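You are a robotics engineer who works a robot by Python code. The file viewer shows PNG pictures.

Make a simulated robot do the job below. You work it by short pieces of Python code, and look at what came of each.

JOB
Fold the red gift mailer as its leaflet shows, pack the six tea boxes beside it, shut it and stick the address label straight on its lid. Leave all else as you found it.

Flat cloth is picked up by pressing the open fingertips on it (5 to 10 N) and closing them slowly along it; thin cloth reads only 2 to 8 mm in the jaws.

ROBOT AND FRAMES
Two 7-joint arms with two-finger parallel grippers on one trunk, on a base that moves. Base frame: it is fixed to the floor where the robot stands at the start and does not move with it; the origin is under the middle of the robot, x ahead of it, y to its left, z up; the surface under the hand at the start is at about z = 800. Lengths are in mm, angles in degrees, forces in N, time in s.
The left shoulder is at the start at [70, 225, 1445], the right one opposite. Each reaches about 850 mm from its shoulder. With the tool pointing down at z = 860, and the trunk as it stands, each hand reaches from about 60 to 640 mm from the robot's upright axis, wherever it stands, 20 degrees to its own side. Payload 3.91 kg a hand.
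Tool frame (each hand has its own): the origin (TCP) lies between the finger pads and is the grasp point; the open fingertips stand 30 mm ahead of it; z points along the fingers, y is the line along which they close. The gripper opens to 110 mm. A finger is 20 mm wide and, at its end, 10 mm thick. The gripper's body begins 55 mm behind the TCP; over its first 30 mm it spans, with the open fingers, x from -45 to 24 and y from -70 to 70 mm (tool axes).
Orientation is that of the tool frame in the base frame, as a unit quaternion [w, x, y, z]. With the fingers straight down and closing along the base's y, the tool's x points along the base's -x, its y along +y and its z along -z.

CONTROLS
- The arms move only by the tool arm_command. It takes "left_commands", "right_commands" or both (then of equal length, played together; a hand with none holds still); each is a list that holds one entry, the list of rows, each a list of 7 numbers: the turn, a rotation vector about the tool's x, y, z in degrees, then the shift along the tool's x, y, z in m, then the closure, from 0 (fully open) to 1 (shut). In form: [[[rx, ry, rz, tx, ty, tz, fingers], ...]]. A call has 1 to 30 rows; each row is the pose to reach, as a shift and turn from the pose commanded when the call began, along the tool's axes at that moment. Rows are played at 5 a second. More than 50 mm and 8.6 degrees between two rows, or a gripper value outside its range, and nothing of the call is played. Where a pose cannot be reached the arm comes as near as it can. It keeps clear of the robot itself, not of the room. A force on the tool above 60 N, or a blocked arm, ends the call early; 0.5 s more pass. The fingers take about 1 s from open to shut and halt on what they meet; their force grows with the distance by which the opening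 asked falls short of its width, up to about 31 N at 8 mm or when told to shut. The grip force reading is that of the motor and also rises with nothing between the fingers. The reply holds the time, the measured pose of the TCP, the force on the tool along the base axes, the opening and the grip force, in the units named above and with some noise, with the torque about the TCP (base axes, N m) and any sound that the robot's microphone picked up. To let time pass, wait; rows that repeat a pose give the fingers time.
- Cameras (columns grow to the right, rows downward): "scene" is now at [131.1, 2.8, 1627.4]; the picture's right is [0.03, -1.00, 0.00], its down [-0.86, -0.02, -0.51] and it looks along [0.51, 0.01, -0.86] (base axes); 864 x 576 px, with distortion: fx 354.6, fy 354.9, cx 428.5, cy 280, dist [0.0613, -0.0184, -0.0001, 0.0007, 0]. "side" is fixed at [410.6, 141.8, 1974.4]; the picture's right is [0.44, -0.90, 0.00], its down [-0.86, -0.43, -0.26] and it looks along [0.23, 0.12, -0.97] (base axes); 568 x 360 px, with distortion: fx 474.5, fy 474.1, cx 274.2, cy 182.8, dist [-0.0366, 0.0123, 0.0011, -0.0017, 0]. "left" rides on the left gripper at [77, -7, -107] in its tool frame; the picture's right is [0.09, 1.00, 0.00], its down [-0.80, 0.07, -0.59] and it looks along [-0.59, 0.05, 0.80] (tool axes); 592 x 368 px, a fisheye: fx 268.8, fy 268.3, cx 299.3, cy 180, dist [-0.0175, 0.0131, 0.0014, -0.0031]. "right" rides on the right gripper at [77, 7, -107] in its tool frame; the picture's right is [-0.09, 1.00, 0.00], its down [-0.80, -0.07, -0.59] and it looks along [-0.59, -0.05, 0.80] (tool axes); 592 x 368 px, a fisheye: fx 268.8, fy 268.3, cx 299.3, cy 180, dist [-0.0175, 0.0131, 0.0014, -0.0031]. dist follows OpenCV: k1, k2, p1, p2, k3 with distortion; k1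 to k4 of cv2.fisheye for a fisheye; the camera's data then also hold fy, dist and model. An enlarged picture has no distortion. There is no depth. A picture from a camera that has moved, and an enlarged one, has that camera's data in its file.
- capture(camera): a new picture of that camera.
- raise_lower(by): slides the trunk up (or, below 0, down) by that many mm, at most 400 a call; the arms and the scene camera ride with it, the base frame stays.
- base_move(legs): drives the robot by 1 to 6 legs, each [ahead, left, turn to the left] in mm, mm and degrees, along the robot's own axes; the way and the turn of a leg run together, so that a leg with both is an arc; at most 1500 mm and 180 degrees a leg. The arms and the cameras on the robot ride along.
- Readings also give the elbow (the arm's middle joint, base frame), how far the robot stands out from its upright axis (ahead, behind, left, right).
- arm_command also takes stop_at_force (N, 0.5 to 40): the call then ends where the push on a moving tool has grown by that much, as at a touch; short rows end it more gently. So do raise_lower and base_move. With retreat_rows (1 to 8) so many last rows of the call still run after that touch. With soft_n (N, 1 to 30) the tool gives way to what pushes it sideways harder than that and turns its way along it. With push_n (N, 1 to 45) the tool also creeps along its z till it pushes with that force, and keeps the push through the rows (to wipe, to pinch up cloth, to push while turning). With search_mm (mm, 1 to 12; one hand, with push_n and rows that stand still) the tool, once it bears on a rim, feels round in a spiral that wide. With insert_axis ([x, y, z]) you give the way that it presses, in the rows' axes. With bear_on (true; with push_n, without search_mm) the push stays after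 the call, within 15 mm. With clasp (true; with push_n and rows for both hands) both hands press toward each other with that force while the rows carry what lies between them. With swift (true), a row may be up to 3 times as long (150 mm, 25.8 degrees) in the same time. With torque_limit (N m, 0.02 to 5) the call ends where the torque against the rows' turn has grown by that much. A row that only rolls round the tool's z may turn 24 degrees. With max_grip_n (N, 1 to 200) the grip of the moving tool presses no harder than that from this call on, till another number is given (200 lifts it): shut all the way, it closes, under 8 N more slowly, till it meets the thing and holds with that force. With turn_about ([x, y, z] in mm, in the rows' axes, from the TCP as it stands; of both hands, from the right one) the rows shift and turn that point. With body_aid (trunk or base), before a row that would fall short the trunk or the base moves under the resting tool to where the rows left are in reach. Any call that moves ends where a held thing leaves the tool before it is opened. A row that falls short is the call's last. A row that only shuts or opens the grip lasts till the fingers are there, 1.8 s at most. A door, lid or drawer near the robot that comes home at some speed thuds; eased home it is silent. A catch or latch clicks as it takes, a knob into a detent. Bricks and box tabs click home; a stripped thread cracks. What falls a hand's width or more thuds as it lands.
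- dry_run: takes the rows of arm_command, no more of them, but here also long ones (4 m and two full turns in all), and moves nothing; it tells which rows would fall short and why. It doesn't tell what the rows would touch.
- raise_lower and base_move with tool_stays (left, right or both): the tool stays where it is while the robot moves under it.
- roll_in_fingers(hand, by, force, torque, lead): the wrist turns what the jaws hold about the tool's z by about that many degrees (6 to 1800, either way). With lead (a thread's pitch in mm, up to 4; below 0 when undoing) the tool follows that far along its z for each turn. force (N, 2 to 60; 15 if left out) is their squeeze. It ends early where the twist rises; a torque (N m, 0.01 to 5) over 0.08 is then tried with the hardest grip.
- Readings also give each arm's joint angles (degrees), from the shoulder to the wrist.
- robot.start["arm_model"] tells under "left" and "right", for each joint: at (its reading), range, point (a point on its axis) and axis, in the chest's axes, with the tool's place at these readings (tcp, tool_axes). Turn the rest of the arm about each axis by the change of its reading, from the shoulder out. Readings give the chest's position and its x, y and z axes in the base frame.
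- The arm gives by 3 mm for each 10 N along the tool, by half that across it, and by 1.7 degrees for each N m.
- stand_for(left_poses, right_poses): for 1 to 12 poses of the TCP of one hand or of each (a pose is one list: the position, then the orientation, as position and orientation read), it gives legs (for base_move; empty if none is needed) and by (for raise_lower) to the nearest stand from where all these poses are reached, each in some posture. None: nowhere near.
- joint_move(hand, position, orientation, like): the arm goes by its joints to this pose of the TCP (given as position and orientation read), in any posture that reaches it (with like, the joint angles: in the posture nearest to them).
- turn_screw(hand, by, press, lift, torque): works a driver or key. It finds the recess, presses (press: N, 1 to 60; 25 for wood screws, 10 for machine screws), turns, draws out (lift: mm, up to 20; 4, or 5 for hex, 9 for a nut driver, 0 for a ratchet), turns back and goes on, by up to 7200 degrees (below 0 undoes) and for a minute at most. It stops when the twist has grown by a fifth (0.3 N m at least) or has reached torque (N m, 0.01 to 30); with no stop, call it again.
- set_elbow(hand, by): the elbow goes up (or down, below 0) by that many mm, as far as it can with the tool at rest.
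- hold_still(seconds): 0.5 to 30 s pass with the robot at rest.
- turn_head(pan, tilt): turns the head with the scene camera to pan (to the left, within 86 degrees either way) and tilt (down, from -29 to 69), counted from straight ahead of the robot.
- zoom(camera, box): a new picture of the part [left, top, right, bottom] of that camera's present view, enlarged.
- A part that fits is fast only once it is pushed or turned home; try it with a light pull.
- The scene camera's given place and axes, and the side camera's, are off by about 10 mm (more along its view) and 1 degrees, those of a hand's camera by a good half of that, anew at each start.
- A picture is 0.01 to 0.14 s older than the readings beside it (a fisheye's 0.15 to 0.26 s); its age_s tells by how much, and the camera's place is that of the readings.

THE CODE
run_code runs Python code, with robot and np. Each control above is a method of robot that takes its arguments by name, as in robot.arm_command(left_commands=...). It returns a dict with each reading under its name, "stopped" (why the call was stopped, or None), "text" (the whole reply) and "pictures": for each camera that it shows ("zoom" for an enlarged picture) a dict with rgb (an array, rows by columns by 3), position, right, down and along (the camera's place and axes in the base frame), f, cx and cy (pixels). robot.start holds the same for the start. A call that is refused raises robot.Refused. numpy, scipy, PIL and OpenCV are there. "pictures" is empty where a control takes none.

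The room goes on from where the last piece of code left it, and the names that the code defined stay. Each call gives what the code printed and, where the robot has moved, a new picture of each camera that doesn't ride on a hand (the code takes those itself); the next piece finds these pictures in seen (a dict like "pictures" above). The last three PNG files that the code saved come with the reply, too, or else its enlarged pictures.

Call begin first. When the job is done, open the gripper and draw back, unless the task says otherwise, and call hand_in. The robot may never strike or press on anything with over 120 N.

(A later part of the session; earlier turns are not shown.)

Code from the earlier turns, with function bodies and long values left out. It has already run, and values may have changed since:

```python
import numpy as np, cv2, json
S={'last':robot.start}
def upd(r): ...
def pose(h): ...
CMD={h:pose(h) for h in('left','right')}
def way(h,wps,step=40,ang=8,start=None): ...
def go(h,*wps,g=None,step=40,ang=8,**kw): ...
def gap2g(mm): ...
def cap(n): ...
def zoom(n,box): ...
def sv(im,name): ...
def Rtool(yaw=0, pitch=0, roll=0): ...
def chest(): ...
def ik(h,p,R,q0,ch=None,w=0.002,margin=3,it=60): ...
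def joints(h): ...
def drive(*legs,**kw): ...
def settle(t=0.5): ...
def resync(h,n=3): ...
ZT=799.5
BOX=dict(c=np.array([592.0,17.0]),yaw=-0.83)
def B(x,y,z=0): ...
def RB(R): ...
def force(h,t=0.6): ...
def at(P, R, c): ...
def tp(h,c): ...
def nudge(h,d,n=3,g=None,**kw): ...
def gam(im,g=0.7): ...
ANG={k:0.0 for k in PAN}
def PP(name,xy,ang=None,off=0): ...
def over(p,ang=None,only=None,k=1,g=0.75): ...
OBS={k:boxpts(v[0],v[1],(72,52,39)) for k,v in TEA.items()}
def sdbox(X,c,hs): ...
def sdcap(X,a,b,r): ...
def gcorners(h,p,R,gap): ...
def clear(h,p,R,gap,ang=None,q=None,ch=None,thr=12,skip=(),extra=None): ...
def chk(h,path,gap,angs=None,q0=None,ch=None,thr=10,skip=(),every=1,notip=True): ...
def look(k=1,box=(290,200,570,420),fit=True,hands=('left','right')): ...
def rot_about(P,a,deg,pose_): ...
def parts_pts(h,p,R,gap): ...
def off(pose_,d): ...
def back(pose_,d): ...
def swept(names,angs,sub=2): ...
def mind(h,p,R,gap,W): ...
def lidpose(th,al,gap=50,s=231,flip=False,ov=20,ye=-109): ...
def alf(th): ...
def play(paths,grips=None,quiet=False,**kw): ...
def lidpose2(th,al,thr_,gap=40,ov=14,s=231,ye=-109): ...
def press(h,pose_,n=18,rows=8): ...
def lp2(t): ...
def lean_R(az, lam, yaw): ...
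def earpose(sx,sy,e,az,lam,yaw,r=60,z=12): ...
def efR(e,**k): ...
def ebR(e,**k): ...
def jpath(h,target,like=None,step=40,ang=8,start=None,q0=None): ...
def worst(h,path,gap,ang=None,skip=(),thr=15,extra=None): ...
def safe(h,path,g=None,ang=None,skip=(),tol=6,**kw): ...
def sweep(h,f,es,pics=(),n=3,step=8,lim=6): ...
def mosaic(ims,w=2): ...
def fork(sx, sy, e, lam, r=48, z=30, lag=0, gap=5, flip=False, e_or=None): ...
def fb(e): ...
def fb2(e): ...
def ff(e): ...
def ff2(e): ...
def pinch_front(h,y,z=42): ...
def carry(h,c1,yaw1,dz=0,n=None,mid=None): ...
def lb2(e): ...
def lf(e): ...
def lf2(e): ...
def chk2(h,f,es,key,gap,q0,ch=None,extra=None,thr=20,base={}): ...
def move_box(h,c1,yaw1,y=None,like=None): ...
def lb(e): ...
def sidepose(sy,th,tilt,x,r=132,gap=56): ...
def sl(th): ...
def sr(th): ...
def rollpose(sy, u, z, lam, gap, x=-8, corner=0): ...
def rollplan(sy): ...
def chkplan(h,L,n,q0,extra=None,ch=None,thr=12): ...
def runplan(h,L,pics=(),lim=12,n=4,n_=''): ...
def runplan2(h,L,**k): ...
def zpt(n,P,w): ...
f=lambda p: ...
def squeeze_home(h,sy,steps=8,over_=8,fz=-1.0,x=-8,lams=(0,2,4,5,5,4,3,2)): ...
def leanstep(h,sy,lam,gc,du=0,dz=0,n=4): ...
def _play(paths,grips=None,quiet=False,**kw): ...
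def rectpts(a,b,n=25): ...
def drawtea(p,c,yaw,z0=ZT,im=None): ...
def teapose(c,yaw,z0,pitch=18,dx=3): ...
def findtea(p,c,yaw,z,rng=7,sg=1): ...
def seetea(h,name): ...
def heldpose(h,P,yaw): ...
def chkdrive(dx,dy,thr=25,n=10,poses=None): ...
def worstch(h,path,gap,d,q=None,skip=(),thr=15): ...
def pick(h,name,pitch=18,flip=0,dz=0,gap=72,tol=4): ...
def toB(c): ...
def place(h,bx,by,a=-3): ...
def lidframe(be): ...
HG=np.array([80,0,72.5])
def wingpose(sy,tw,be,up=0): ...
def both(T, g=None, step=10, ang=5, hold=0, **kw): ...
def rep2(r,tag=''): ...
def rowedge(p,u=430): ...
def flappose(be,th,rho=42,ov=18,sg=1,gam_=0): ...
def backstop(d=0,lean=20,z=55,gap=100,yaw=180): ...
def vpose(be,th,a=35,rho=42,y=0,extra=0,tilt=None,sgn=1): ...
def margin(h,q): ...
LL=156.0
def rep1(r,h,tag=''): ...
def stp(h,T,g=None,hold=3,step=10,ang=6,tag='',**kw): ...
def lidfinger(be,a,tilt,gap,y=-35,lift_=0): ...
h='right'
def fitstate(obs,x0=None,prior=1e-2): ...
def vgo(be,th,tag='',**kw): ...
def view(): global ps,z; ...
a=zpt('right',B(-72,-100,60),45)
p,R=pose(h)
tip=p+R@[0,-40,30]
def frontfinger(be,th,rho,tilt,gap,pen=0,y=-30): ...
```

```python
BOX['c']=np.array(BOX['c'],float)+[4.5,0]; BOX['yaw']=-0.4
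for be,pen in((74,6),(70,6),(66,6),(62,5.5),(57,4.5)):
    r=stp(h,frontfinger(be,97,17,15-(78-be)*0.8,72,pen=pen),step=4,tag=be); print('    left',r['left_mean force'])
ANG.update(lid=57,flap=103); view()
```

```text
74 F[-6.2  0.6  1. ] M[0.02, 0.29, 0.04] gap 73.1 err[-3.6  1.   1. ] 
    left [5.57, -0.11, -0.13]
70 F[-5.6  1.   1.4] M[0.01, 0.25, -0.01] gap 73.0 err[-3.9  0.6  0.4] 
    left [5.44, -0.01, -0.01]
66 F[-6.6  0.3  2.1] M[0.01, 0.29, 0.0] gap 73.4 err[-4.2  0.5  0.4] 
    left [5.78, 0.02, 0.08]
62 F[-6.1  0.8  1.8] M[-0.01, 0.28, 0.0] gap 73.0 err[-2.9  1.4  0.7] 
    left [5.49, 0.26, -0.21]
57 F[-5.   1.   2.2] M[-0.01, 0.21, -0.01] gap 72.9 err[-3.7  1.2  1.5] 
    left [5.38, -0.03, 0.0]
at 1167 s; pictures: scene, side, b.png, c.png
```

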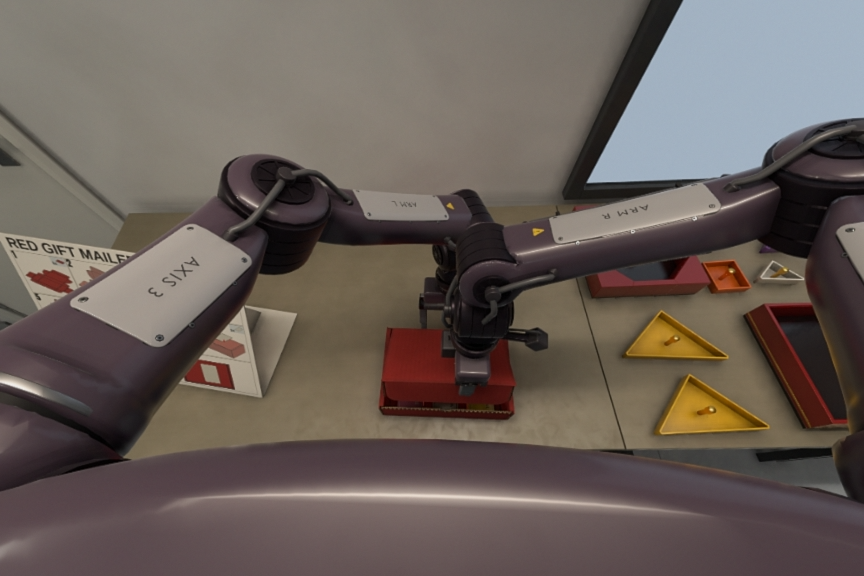

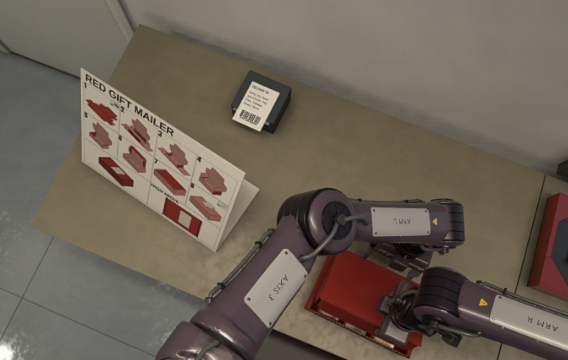

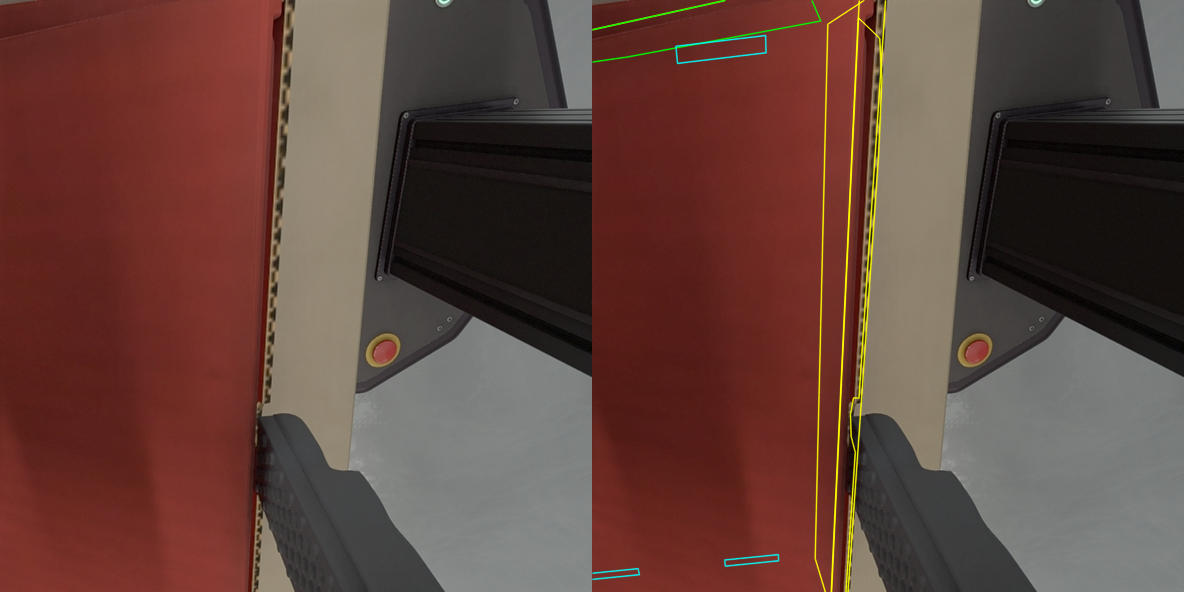

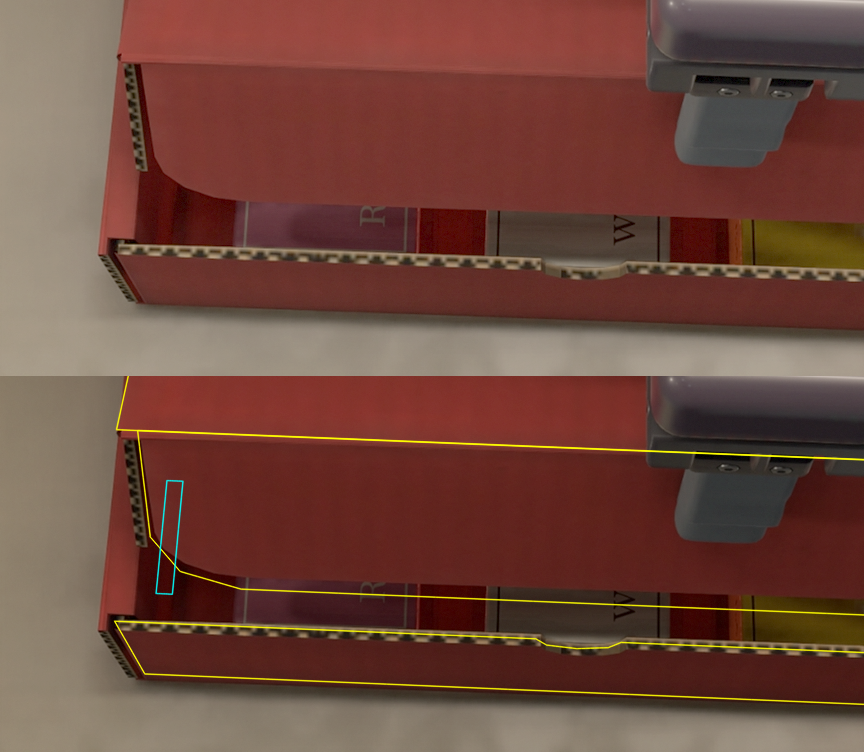

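```python
r=stp(h,off(CMD[h],[0,0,6]),g=gap2g(86),step=3,hold=4)
r=stp(h,off(CMD[h],[0,0,20]),g=gap2g(110),step=5,hold=4)
r=stp(h,off(CMD[h],[0,0,70]),step=12)
ANG.update(lid=48,flap=72,wL=88,wR=88)
T=flappose(48,72,ov=-60,sg=-1)
W=[(B(-50,-230,270),Rtool(90,45)),T]
pr=way('right',W,step=30,ang=7); print(worst('right',pr,110,thr=20))
safe('right',pr,g=gap2g(40),quiet=True,tol=10); resync('right',3); print(joints('right'))
z=zpt('right',PP('flap',(310,-112)),150)
sv(np.hstack([gam(z['rgb']),over(z,only=('lid','flap','wR'))]),'b.png')
ps=zoom('scene',(350,300,560,440)); sv(over(ps),'c.png')
```

```text
F[-1.2  0.5  1.1] M[0.02, 0.09, -0.03] gap 86.4 err[-1.3  0.5  1.4] 
 F[-0.  -0.3  0.3] M[0.0, 0.0, 0.02] gap 110.1 err[-0.2  0.8  0.7] 
 F[-0.3 -0.1 -0.1] M[0.01, 0.02, -0.02] gap 110.1 err[-0.6 -0.3  1.2] 
([], np.float64(0.14681702697190063))
[  40.3   66.3 -118.6   85.5   35.8   69.9  -72. ]
at 1179 s; pictures: scene, side, b.png, c.png
```

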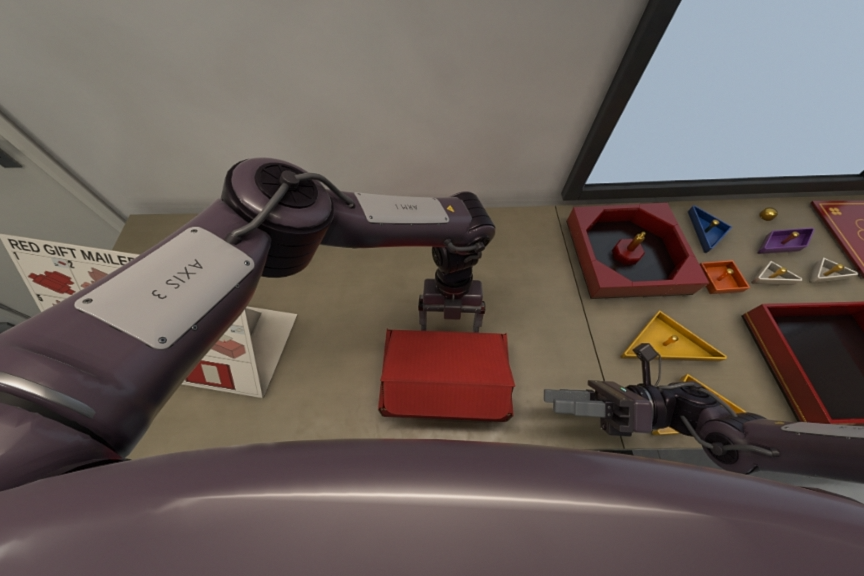

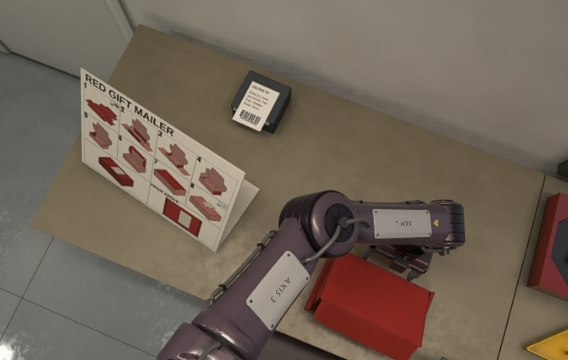

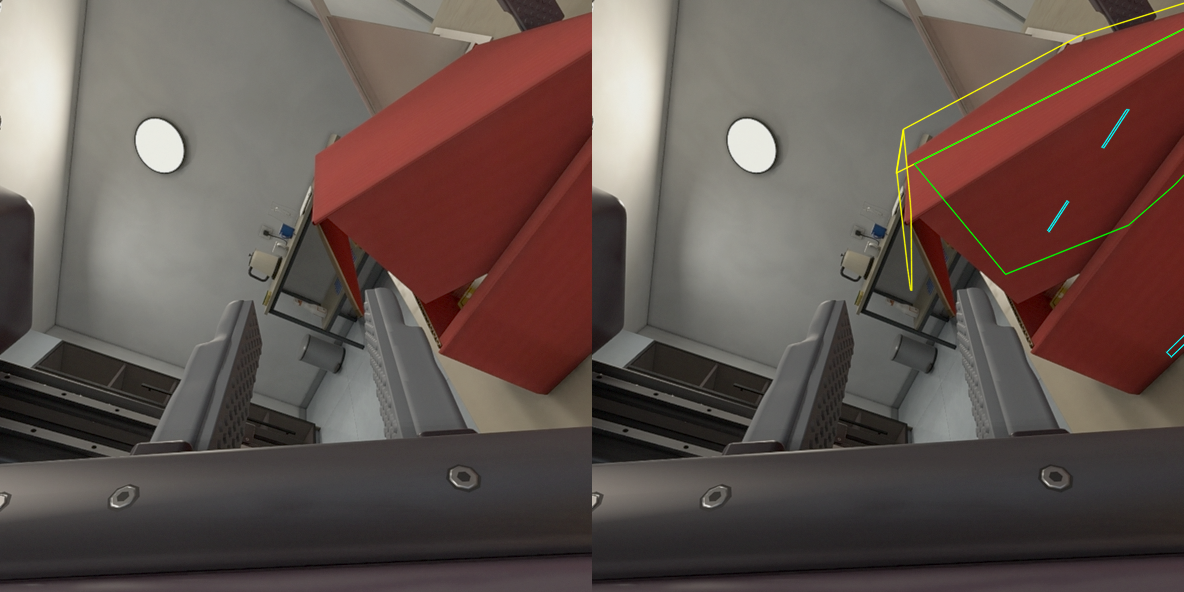

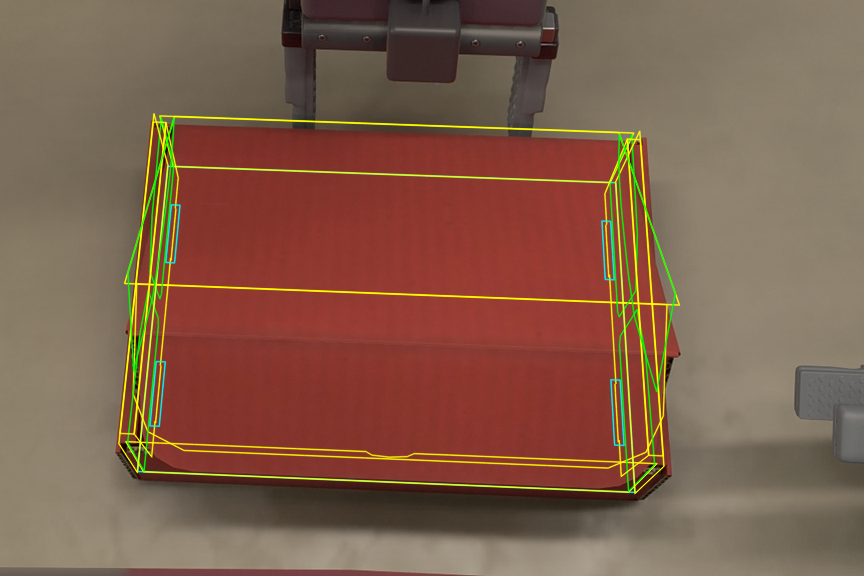

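```python
obs=[(z,'lid',(308.5,-113),(316,220),0),(z,'lid',(308.5,113),(317,156),0),(z,'wR',(280,-175.5),(427,303),0),(z,'outR',(-80.5,-123),(545,393),-1.35),
 (z,'flap',[(320,-107.5),(353,-107.5)],(350,283),0),
 (ps,'lid',(308.5,113),(127,332),0),(ps,'lid',(308.5,-113),(679,355),0),(ps,'flap',[(376.5,80),(376.5,-80)],(400,480),-1.35),(ps,'lid',[(152.5,100),(152.5,0)],(400,131),-1.35)]
x=fitstate(obs,[0,0,0,56,80])
```

```text
fit [-5.2 -0.6  0.1 54.5 85.9] res [ 1.9  2.1  0.6 -1.3 -0.2 -1.   2.8  4.8 -1.3 -2.5  0.3 -0.8 -1.4  0.8 -0.4 -0.1 -0.   0. ]
at 1179 s; pictures: none, as the robot has not moved
```

```python
BOX['c']=np.array(BOX['c'],float)+[-4.8,-0.5]; ANG.update(lid=54.7,flap=85,wL=88,wR=88)
r=stp(h,flappose(54.7,85,ov=-18,sg=-1,rho=43),g=gap2g(14),step=10,hold=4); resync(h,2)
z=zpt('right',PP('flap',(335,-110)),70)
sv(np.hstack([gam(z['rgb']),over(z,only=('lid','flap','wR'))]),'b.png')
```

```text
F[0.2 0.3 0.4] M[0.02, 0.03, -0.01] gap 13.5 err[-1.3 -0.4 -0.4]
at 1182 s; pictures: scene, side, b.png
```

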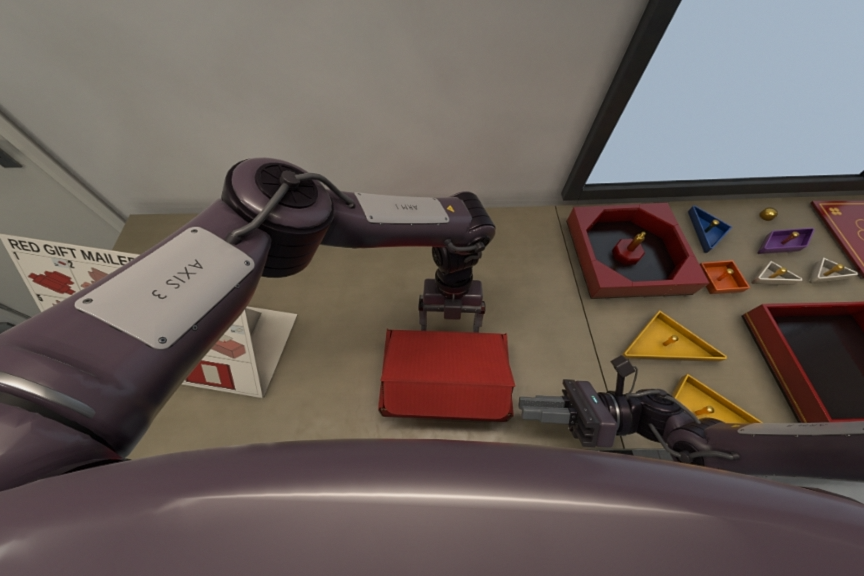

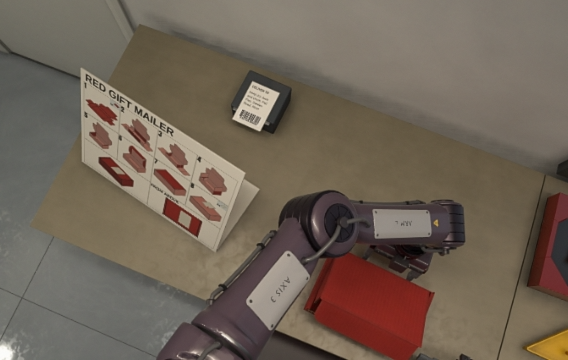

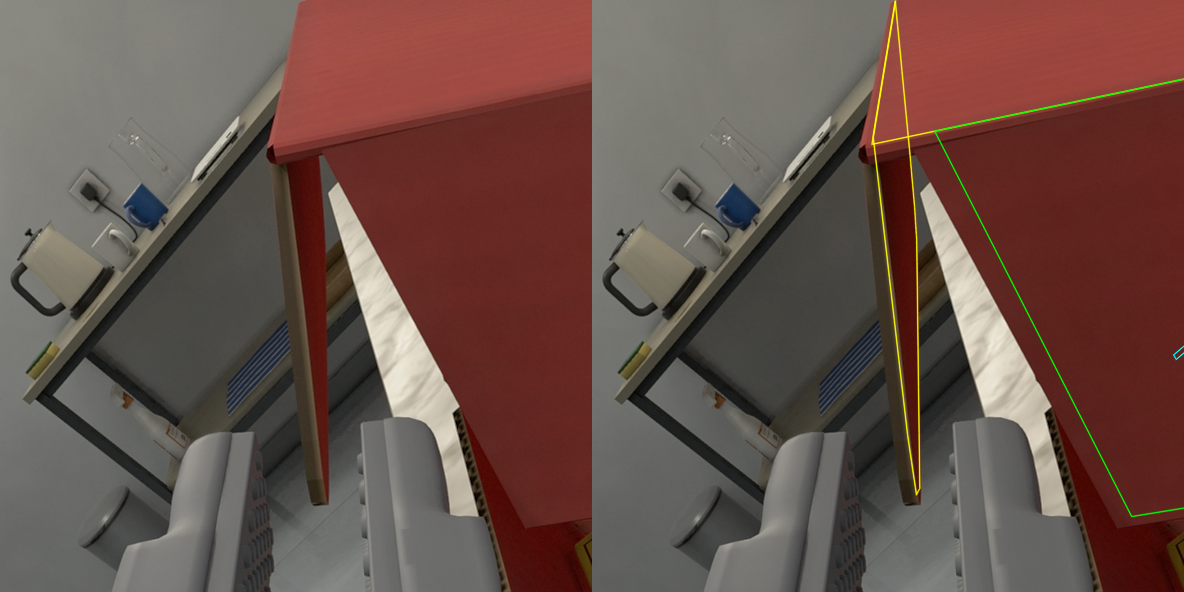

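```python
def dragpose(x,y,pitch=38,yaw=0,z=34.7):
    return at(B(x,y,z),RB(Rtool(yaw,pitch)),[10,0,30])
c0,A0=chest(); an={'lid':31,'flap':58,'wL':84,'wR':84}
for d in([0,0,0],[-80,0,0],[-130,-30,0],[-130,-60,0]):
    ch=(c0+d,A0); print(d)
    for y,yw in((68,0),(0,-10),(-68,-15)):
        for dz in(0,):
            T=dragpose(-35,y,38,yw); q,e=ik('left',*T,[60,30,-110,100,-40,-60,130],ch)
            T2=back(T,110); q2,e2=ik('left',*T2,q,ch)
            print('  ',y,q.round(),round(e),q2.round(),round(e2),[a for a in clear('left',*T,1,an,q,ch,thr=14) if not a[2].startswith('in_')][:4])
    q,e=ik('right',*flappose(31,58,sg=-1),joints('right'),ch); print('   R',q.round(),round(e))
```

```text
[0, 0, 0]
   68 [  58.   19. -133.  107.  -13.  -79.  143.] 0 [  54.   25. -128.  126.  -16.  -97.  139.] 0 [(10.2, 'fing+', 'front'), (10.2, 'fing-', 'front')]
   0 [  57.   11. -130.  102.  -14.  -76.  136.] 0 [  53.   18. -124.  122.  -18.  -93.  132.] 0 [(8.7, 'fing-', 'front'), (11.2, 'fing+', 'front')]
   -68 [  53.    3. -125.   94.  -20.  -73.  134.] 0 [  46.   12. -115.  114.  -28.  -92.  130.] 0 [(8.0, 'fing-', 'front'), (11.3, 'fing+', 'front')]
   R [  50.   67. -118.  101.   20.   57.  -48.] 0
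[-80, 0, 0]
   68 [  59.   23. -125.  101.  -14.  -69.  134.] 0 [  54.   32. -116.  122.  -21.  -86.  132.] 0 [(10.2, 'fing+', 'front'), (10.2, 'fing-', 'front')]
   0 [  59.   15. -124.   96.  -15.  -66.  129.] 0 [  54.   25. -114.  118.  -24.  -82.  128.] 0 [(8.7, 'fing-', 'front'), (11.2, 'fing+', 'front')]
   -68 [  56.    6. -120.   88.  -20.  -63.  128.] 0 [  50.   16. -107.  110.  -33.  -81.  128.] 0 [(8.0, 'fing-', 'front'), (11.3, 'fing+', 'front')]
   R [  49.   61. -108.   90.   19.   61.  -39.] 0
[-130, -30, 0]
   68 [  62.   28. -124.   98.  -12.  -61.  130.] 0 [  59.   39. -114.  121.  -22.  -76.  130.] 0 [(10.2, 'fing+', 'front'), (10.2, 'fing-', 'front')]
   0 [  62.   20. -123.   94.  -13.  -58.  125.] 0 [  60.   31. -114.  117.  -24.  -73.  127.] 0 [(8.7, 'fing-', 'front'), (11.2, 'fing+', 'front')]
   -68 [  59.   11. -119.   86.  -18.  -57.  124.] 0 [  56.   22. -108.  110.  -32.  -73.  127.] 0 [(8.0, 'fing-', 'front'), (11.3, 'fing+', 'front')]
   R [  50.   53. -104.   82.   17.   60.  -35.] 0
[-130, -60, 0]
   68 [  65.   31. -128.  100.   -7.  -59.  127.] 0 [  67.   42. -125.  123.  -13.  -73.  127.] 0 [(10.2, 'fing+', 'front'), (10.2, 'fing-', 'front')]
   0 [  64.   23. -127.   97.   -9.  -57.  123.] 0 [  67.   35. -122.  120.  -17.  -70.  125.] 0 [(8.7, 'fing-', 'front'), (11.2, 'fing+', 'front')]
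   -68 [  61.   15. -122.   90.  -14.  -56.  123.] 0 [  61.   26. -113.  114.  -27.  -71.  126.] 0 [(8.0, 'fing-', 'front'), (11.3, 'fing+', 'front')]
   R [  50.   50. -104.   83.   17.   56.  -35.] 0
at 1182 s; pictures: none, as the robot has not moved
```

```python
go('right',flappose(54.7,85,ov=-55,sg=-1,rho=43),step=15,quiet=True)
W=[off(CMD['left'],[20,0,10]),off(CMD['left'],[30,10,70]),(B(150,60,210),Rtool(-150,10)),(B(120,190,240),Rtool(-100,10)),(B(-20,210,230),Rtool(-45,15))]
safe('left',way('left',W,step=30,ang=7)[:4],quiet=True,tol=-5)
safe('left',way('left',W[1:],step=30,ang=7),g=1.0,quiet=True,tol=8); settle()
w=chkdrive(-100,-20,thr=20); print(w); assert not w
drive([-100,-20,0]); resync('right',2); resync('left',2)
def fp(be,th,ov=18,o=1.0):
    f,m=lidframe(be+th); return off(flappose(be,th,ov=ov,sg=-1,rho=43),RB(np.eye(3))@(-m*o))
pa=way('right',[fp(54.7,85,-55),fp(54.7,85,-14)],step=15); safe('right',pa,g=gap2g(10),quiet=True,tol=3); resync('right',3)
z=zpt('right',PP('flap',(335,-110)),70)
sv(np.hstack([gam(z['rgb']),over(z,only=('lid','flap','wR'))]),'b.png')
```

```text
{}
t=1193.4 | L p=[406.9, 135.8, 1029.7] F=[-0.2, 0.6, -0.2] gap=0.0 gf=23.5 | R p=[350.1, -266.0, 930.8] F=[0.9, 0.1, -0.2] gap=13.5 gf=0.0
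[96.1, -54.0, -0.0]
at 1200 s; pictures: scene, side, b.png
```

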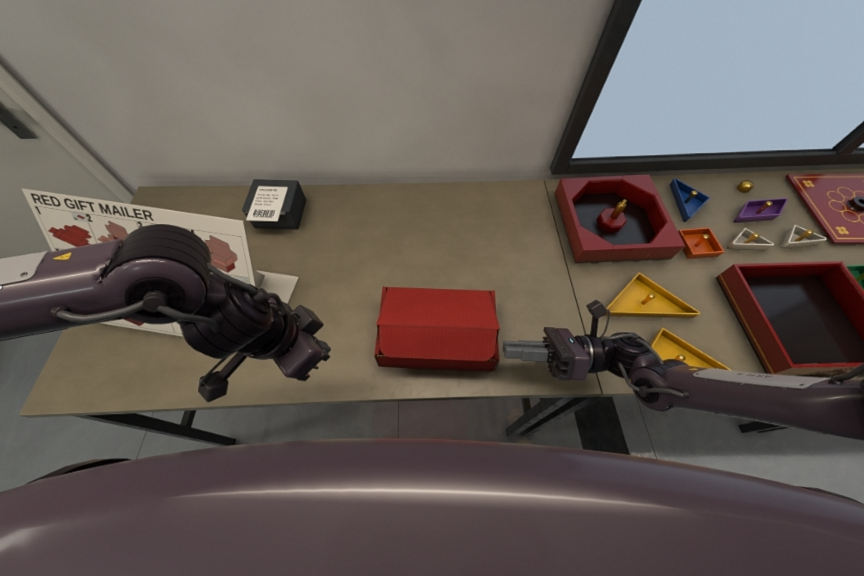

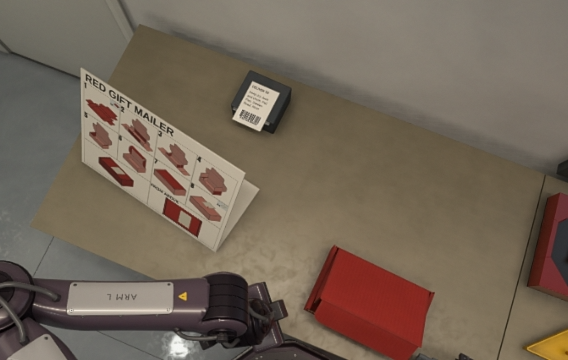

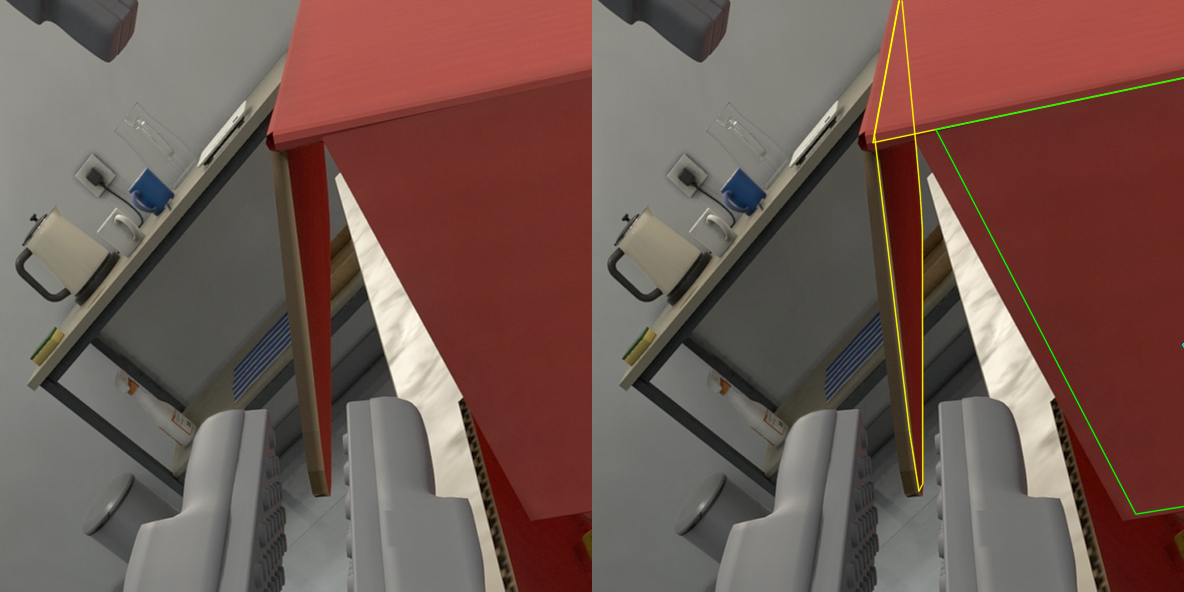

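```python
r=stp(h,fp(54.7,85,17),step=6,stop_at_force=3,tag='in'); assert not r['stopped']
r=stp(h,fp(54.7,85,17),g=1.0,hold=7,tag='pinch')
for be,th in((50,80),(45,74),(40,69),(36,66),(33,64)):
    r=stp(h,fp(be,th,17),step=6,ang=4,tag=(be,th))
    if r['stopped'] or np.linalg.norm(r[h+'_mean force'])>8: break
ANG.update(lid=be,flap=th,wL=85,wR=85)
W=[(B(-130,130,190),Rtool(-20,30)),back(dragpose(-35,0,38,-8),110)]
safe('left',way('left',W,step=30,ang=7),quiet=True,tol=10); resync('left',3); print(joints('left'))
ps=zoom('scene',(340,260,550,400)); sv(over(ps),'c.png')
a=cap('left'); sv(over(a,k=1.5),'a.png')
```

```text
in F[-0.1  0.4 -0.2] M[0.01, -0.03, -0.02] gap 9.8 err[ 1.1  0.9 -0.8] 
pinch F[-1.4 -0.2  1.1] M[0.05, -0.07, 0.13] gap 1.9 err[ 1.2  0.7 -0.5] 
(50, 80) F[ 0.2  0.  -0.9] M[0.08, 0.04, -0.01] gap 1.9 err[ 2.  -0.8 -0.7] 
(45, 74) F[ 0.6  0.4 -1.5] M[0.1, 0.08, -0.06] gap 1.9 err[ 1.1 -0.3  0.2] 
(40, 69) F[ 0.2  0.2 -1.6] M[0.09, 0.02, -0.07] gap 1.9 err[ 1.6 -0.5 -0.3] 
(36, 66) F[-0.1 -0.5 -0.8] M[0.06, -0.01, 0.07] gap 1.9 err[ 1.1 -1.1 -0. ] 
(33, 64) F[-0.1 -0.4 -0.5] M[0.05, -0.04, -0.02] gap 1.9 err[ 1.2 -0.2  1.2] 
[  54.3   29.  -119.2  119.2    8.3  -81.5  100.4]
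at 1215 s; pictures: scene, side, c.png, a.png
```

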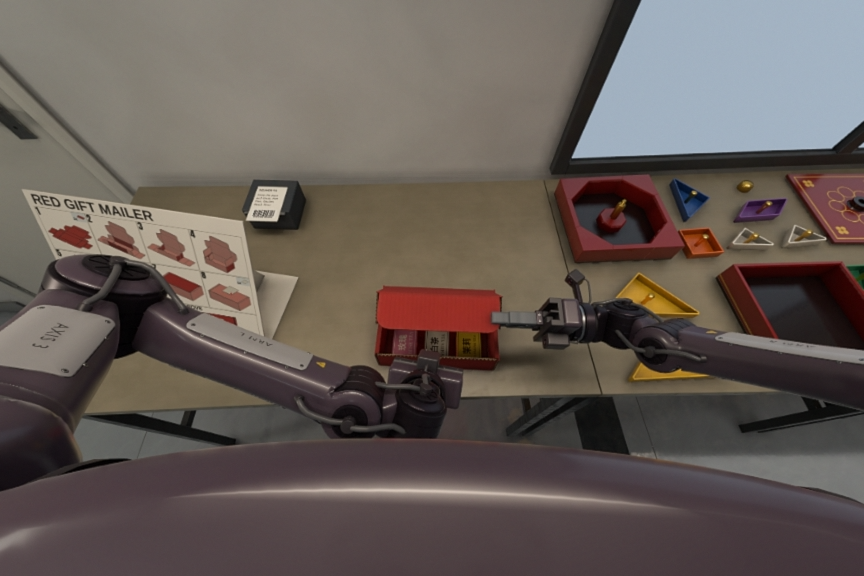

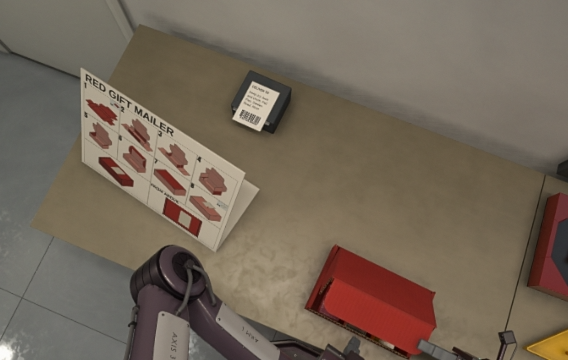

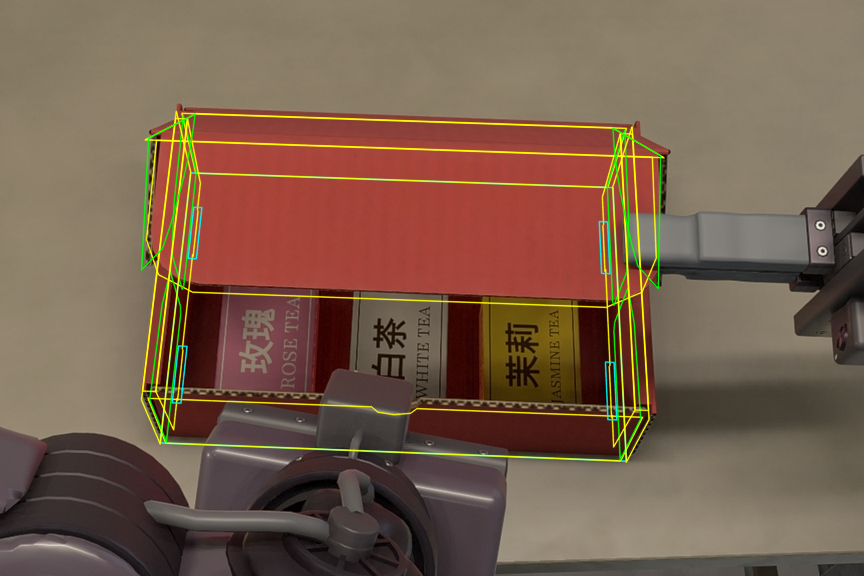

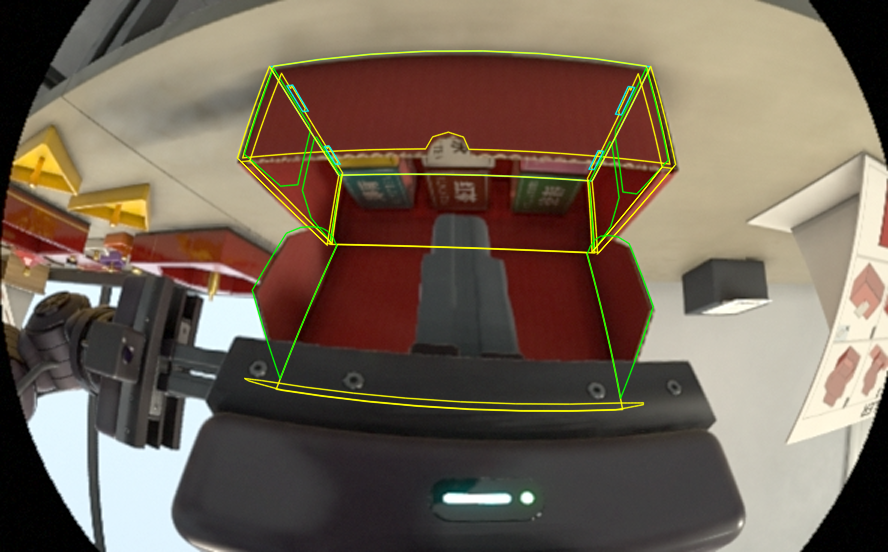

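```python
BOX['c']=np.array(BOX['c'],float)+[1.5,-1]
PS0=ps
def drag(y,yw,dist=11,x=-34,N=2.0):
    h='left'; T=dragpose(x,y,38,yw)
    safe(h,way(h,[back(T,105)],step=20),quiet=True,tol=5); resync(h,2)
    safe(h,way(h,[back(T,105),off(back(T,30),[4,0,4]),off(T,[0,0,9])],step=12),quiet=True,tol=2,skip=[k for k in OBS if k.startswith('in_')],stop_at_force=4)
    assert not S['last']['stopped']
    for i in range(12):
        F=nudge(h,[0,0,-1.2],n=3)
        if F[2]>N: break
    print('touch',i,F,tp(h,[10,0,30])[2]-ZT,'right',S['last']['right_ft_force'])
    n=int(round(dist/3.7))
    for i in range(n):
        F=nudge(h,[dist/n,0,0],n=3); print('   ',F,toB(tp(h,[10,0,30])[:2]))
        if F[0]<-4.0: break
    go(h,off(CMD[h],[0,0,10]),off(back(T,30),[6,0,6]),back(T,105),step=12,quiet=True)
drag(0,-8)
go('left',back(dragpose(-34,68,38,0),105),step=20,quiet=True); settle()
ps=zoom('scene',(340,260,550,400)); sv(np.vstack([gam(PS0['rgb'])[250:470],gam(ps['rgb'])[250:470]]),'c.png')
```

```text
touch 3 [0.  0.  2.2] 39.04166441691416 right [-0.4, 0.3, -0.2]
    [-1.1 -0.   2.2] [-31.2   0.3]
    [-1.  -0.1  2.8] [-27.6  -1.1]
    [-0.8 -0.2  2.1] [-23.4   1. ]
at 1230 s; pictures: scene, side, c.png
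```

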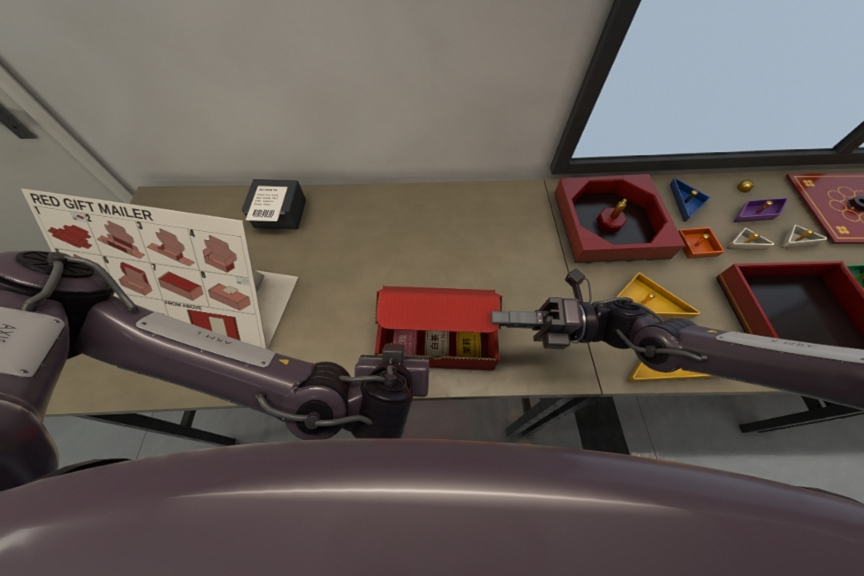

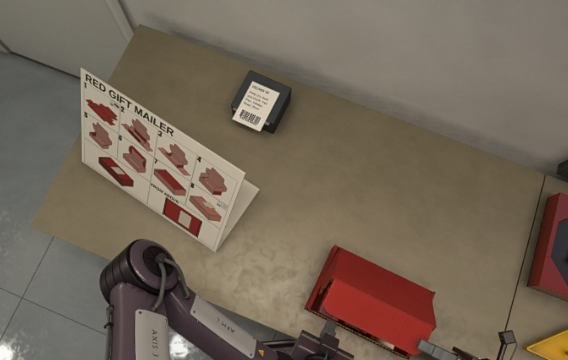

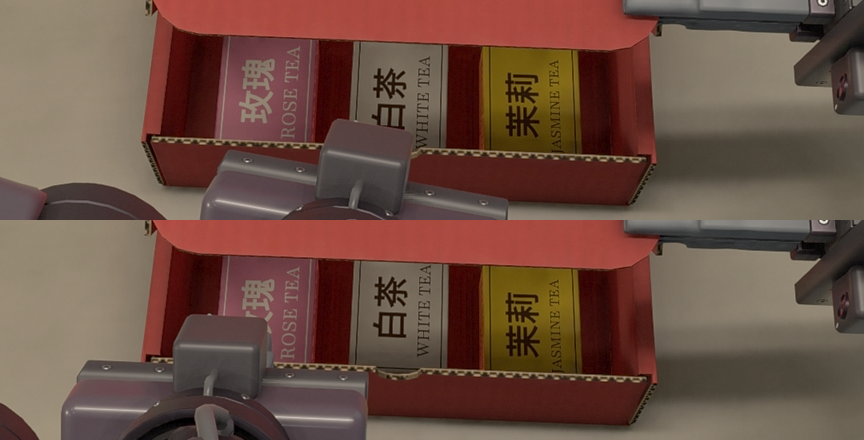

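```python
drag(68,0,dist=13,x=-36)
drag(-68,-13,dist=13,x=-36)
safe('left',way('left',[back(dragpose(-34,0,38,-8),115),(B(-140,140,190),Rtool(-20,30))],step=25),quiet=True,tol=5); settle()
ps=zoom('scene',(340,260,550,400)); sv(np.vstack([gam(PS0['rgb'])[250:470],gam(ps['rgb'])[250:470]]),'c.png')
```

```text
touch 4 [ 0.3 -0.2  3.8] 39.03542682737793 right [-0.1, 0.1, 0.6]
    [-2.3  0.6  4.4] [-33.8  67. ]
    [-2.7  0.3  4.7] [-30.1  67.9]
    [-2.4 -0.1  4.1] [-26.7  67.4]
    [-2.9  0.5  4.8] [-24.7  68.1]
touch 6 [0.1 0.2 4.3] 40.31690519902156 right [-0.1, -0.1, 0.4]
    [-2.5  0.8  5.1] [-35.  -67.2]
    [-2.4  0.8  5.2] [-32.1 -67.7]
    [-3.1  1.   7.1] [-27.  -67.5]
    [-2.8  0.5  5.2] [-25.2 -69.6]
at 1266 s; pictures: scene, side, c.png
```

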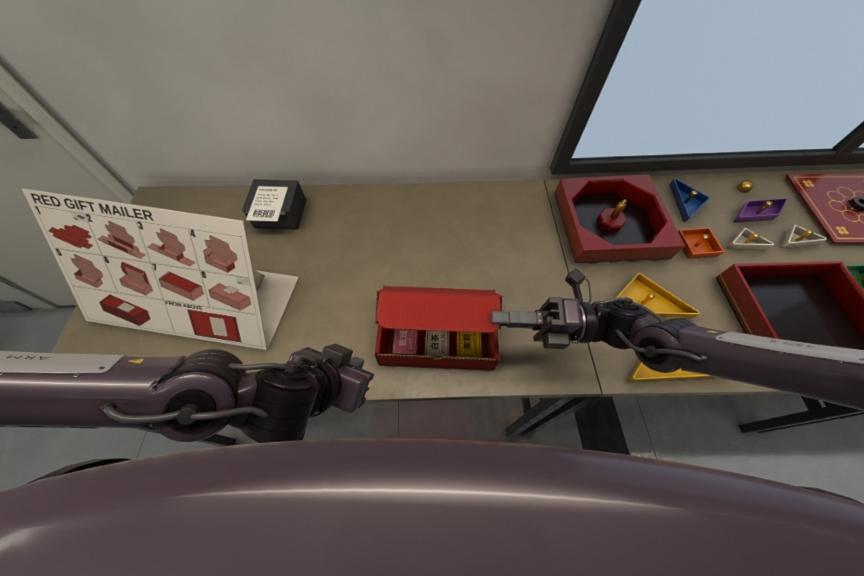

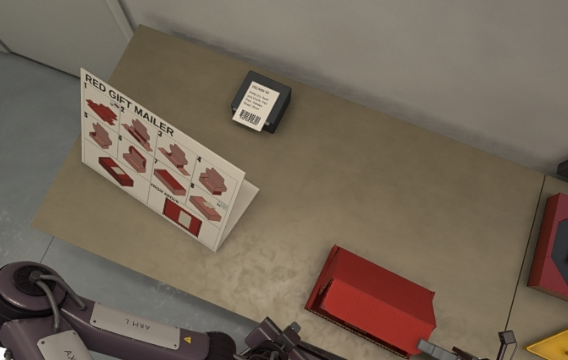

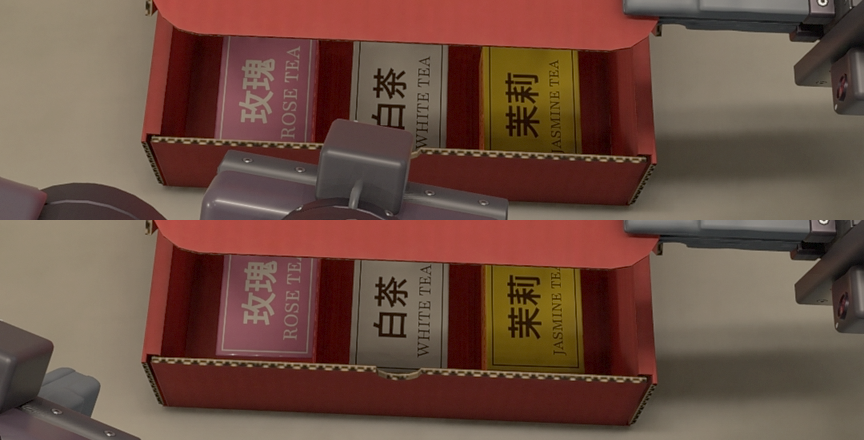

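```python
BOX['c']=np.array(BOX['c'],float)+[-1.5,1]
for be,th in((38,66),(44,69),(50,72)):
    r=stp(h,fp(be,th,17),step=5,ang=3,tag=(be,th))
r=stp(h,fp(50,72,17),g=gap2g(14),hold=6,tag='open')
r=stp(h,fp(50,72,-60),step=12,tag='out')
ANG.update(lid=50,flap=72,wL=88,wR=88)
safe('left',way('left',[(B(-110,215,230),Rtool(-45,15))],step=30),quiet=True); settle()
go('right',off(CMD['right'],[-60,-20,20]),step=20,quiet=True); settle()
w=chkdrive(95,18,thr=20); print(w); assert not w
drive([95,18,0]); resync('right',2); resync('left',2)
go('right',fp(50,72,-60),step=20,quiet=True); resync('right',2)
z=zpt('right',PP('flap',(310,-112)),150)
sv(np.hstack([gam(z['rgb']),over(z,only=('lid','flap','wR'))]),'b.png')
ps=zoom('scene',(350,300,560,440)); sv(over(ps),'c.png')
```

```text
(38, 66) F[ 0.  -0.9  0.3] M[0.07, -0.04, -0.02] gap 1.9 err[ 0.2 -0.1  1.6] 
(44, 69) F[-0.7 -0.9  0.9] M[0.09, -0.08, 0.06] gap 1.9 err[ 0.5 -0.8 -0.5] 
(50, 72) F[-0.4  0.3  0.6] M[0.16, -0.04, -0.03] gap 1.9 err[-0.4  0.6 -0.5] 
open F[0.1 0.  0. ] M[0.03, 0.04, -0.03] gap 13.8 err[0.6 0.7 0.3] 
out F[ 0.1  0.1 -0.3] M[0.0, 0.0, -0.01] gap 13.8 err[1.5 0.5 0.4] 
{}
t=1280.6 | L p=[512.6, 178.7, 1032.5] F=[0.4, 0.1, 0.4] gap=0.0 gf=24.8 | R p=[486.3, -254.3, 971.3] F=[-0.1, -0.1, 0.6] gap=13.8 gf=0.0
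[189.8, -33.0, 0.2]
at 1285 s; pictures: scene, side, b.png, c.png
```

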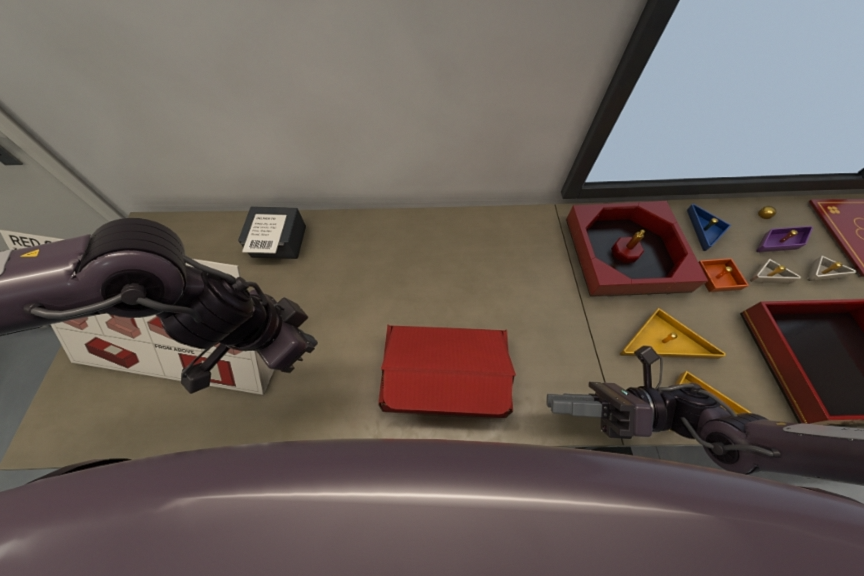

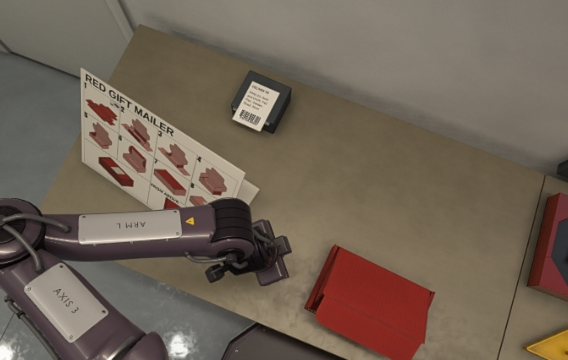

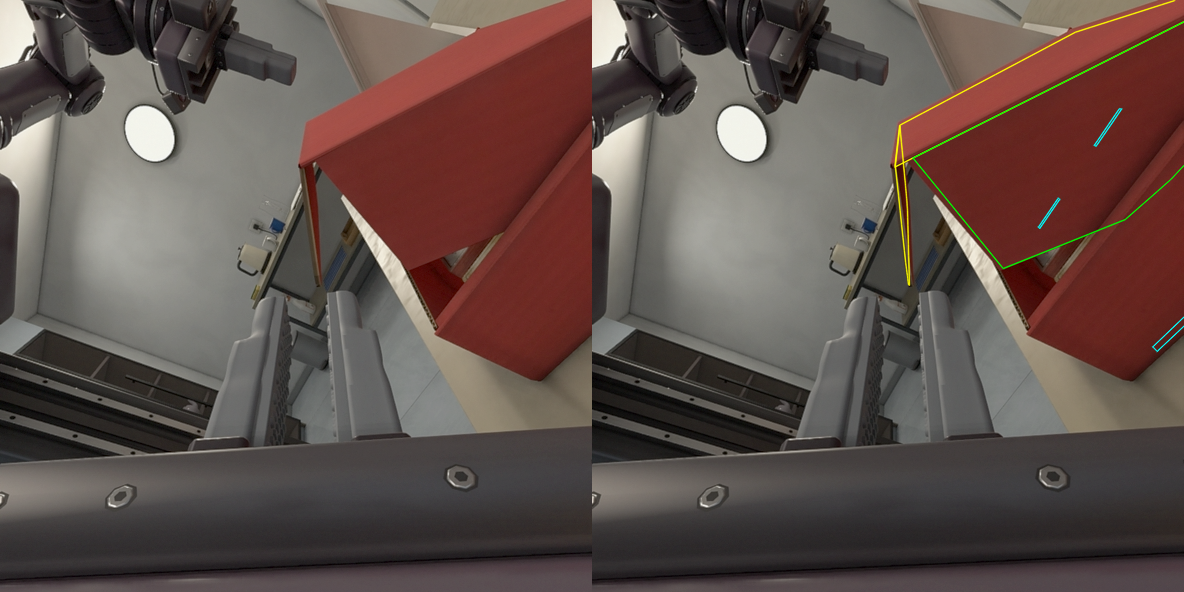

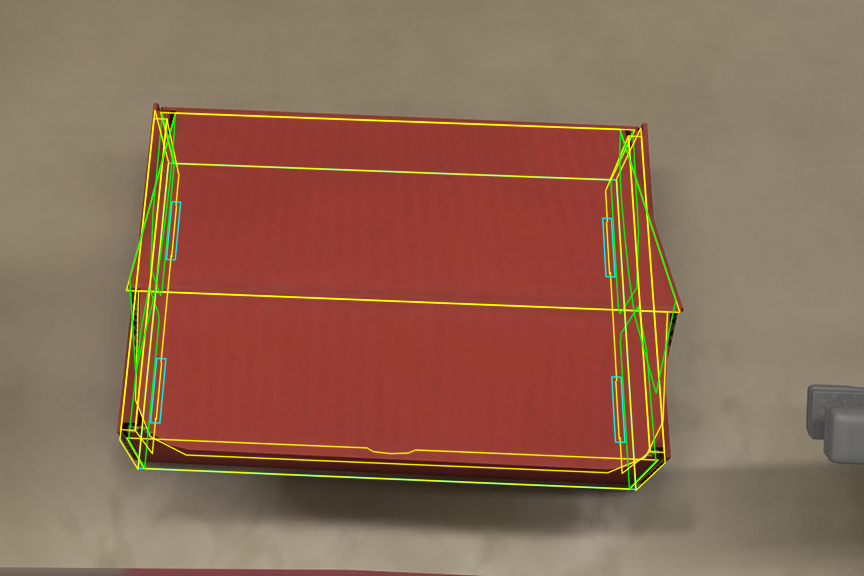

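```python
BOX['c']=np.array(BOX['c'],float)+[1,0]; ANG.update(lid=50,flap=73); print(BOX)
T=off(backstop(d=10,lean=16),[0,-8,0])
W=[(B(20,205,240),Rtool(-70,12)),(B(130,190,240),Rtool(-100,10)),(B(150,60,200),Rtool(-150,10)),off(T,[15,0,50]),T]
safe('left',way('left',W,step=30,ang=7),g=gap2g(100),quiet=True); resync('left',3)
go('left',off(backstop(d=-2,lean=16),[0,-8,0]),step=3,quiet=True); print(force('left'),pose('left')[0])
H1=off(lidfinger(50,45,0,110,y=-38),[0,0,60])
pr=way('right',[off(CMD['right'],[0,-10,50]),(B(-50,-220,270),Rtool(90,45)),H1],step=30,ang=7)
safe('right',pr,g=gap2g(110),quiet=True,tol=10); resync('right',3); print(joints('right'))
r=stp(h,off(lidfinger(50,45,0,100,y=-38),[0,0,10]),g=gap2g(100),step=12,tag='near')
for be,tl in((53,0),(57,1)):
    r=stp(h,lidfinger(be,45,tl,100,y=-38),step=5,tag=be)
ANG.update(lid=57); view()
```

```text
{'c': array([528.2, -56. ]), 'yaw': -0.4}
[ 0.8 -0.3  0.1] [626.5 -63.9 881.4]
[  83.3   23.6 -104.2  127.7  -80.2  -15.9  104. ]
near F[ 0.2 -0.   0.1] M[0.01, 0.0, 0.01] gap 100.1 err[ 1.2 -0.1 -1.2] 
53 F[0.  0.4 0.2] M[-0.02, 0.0, -0.03] gap 100.1 err[ 0.4 -0.9 -1.3] 
57 F[ 0.9 -0.1  0.6] M[-0.01, -0.09, 0.07] gap 100.3 err[ 2.8 -0.3  0. ]
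at 1307 s; pictures: scene, side, b.png, c.png
```

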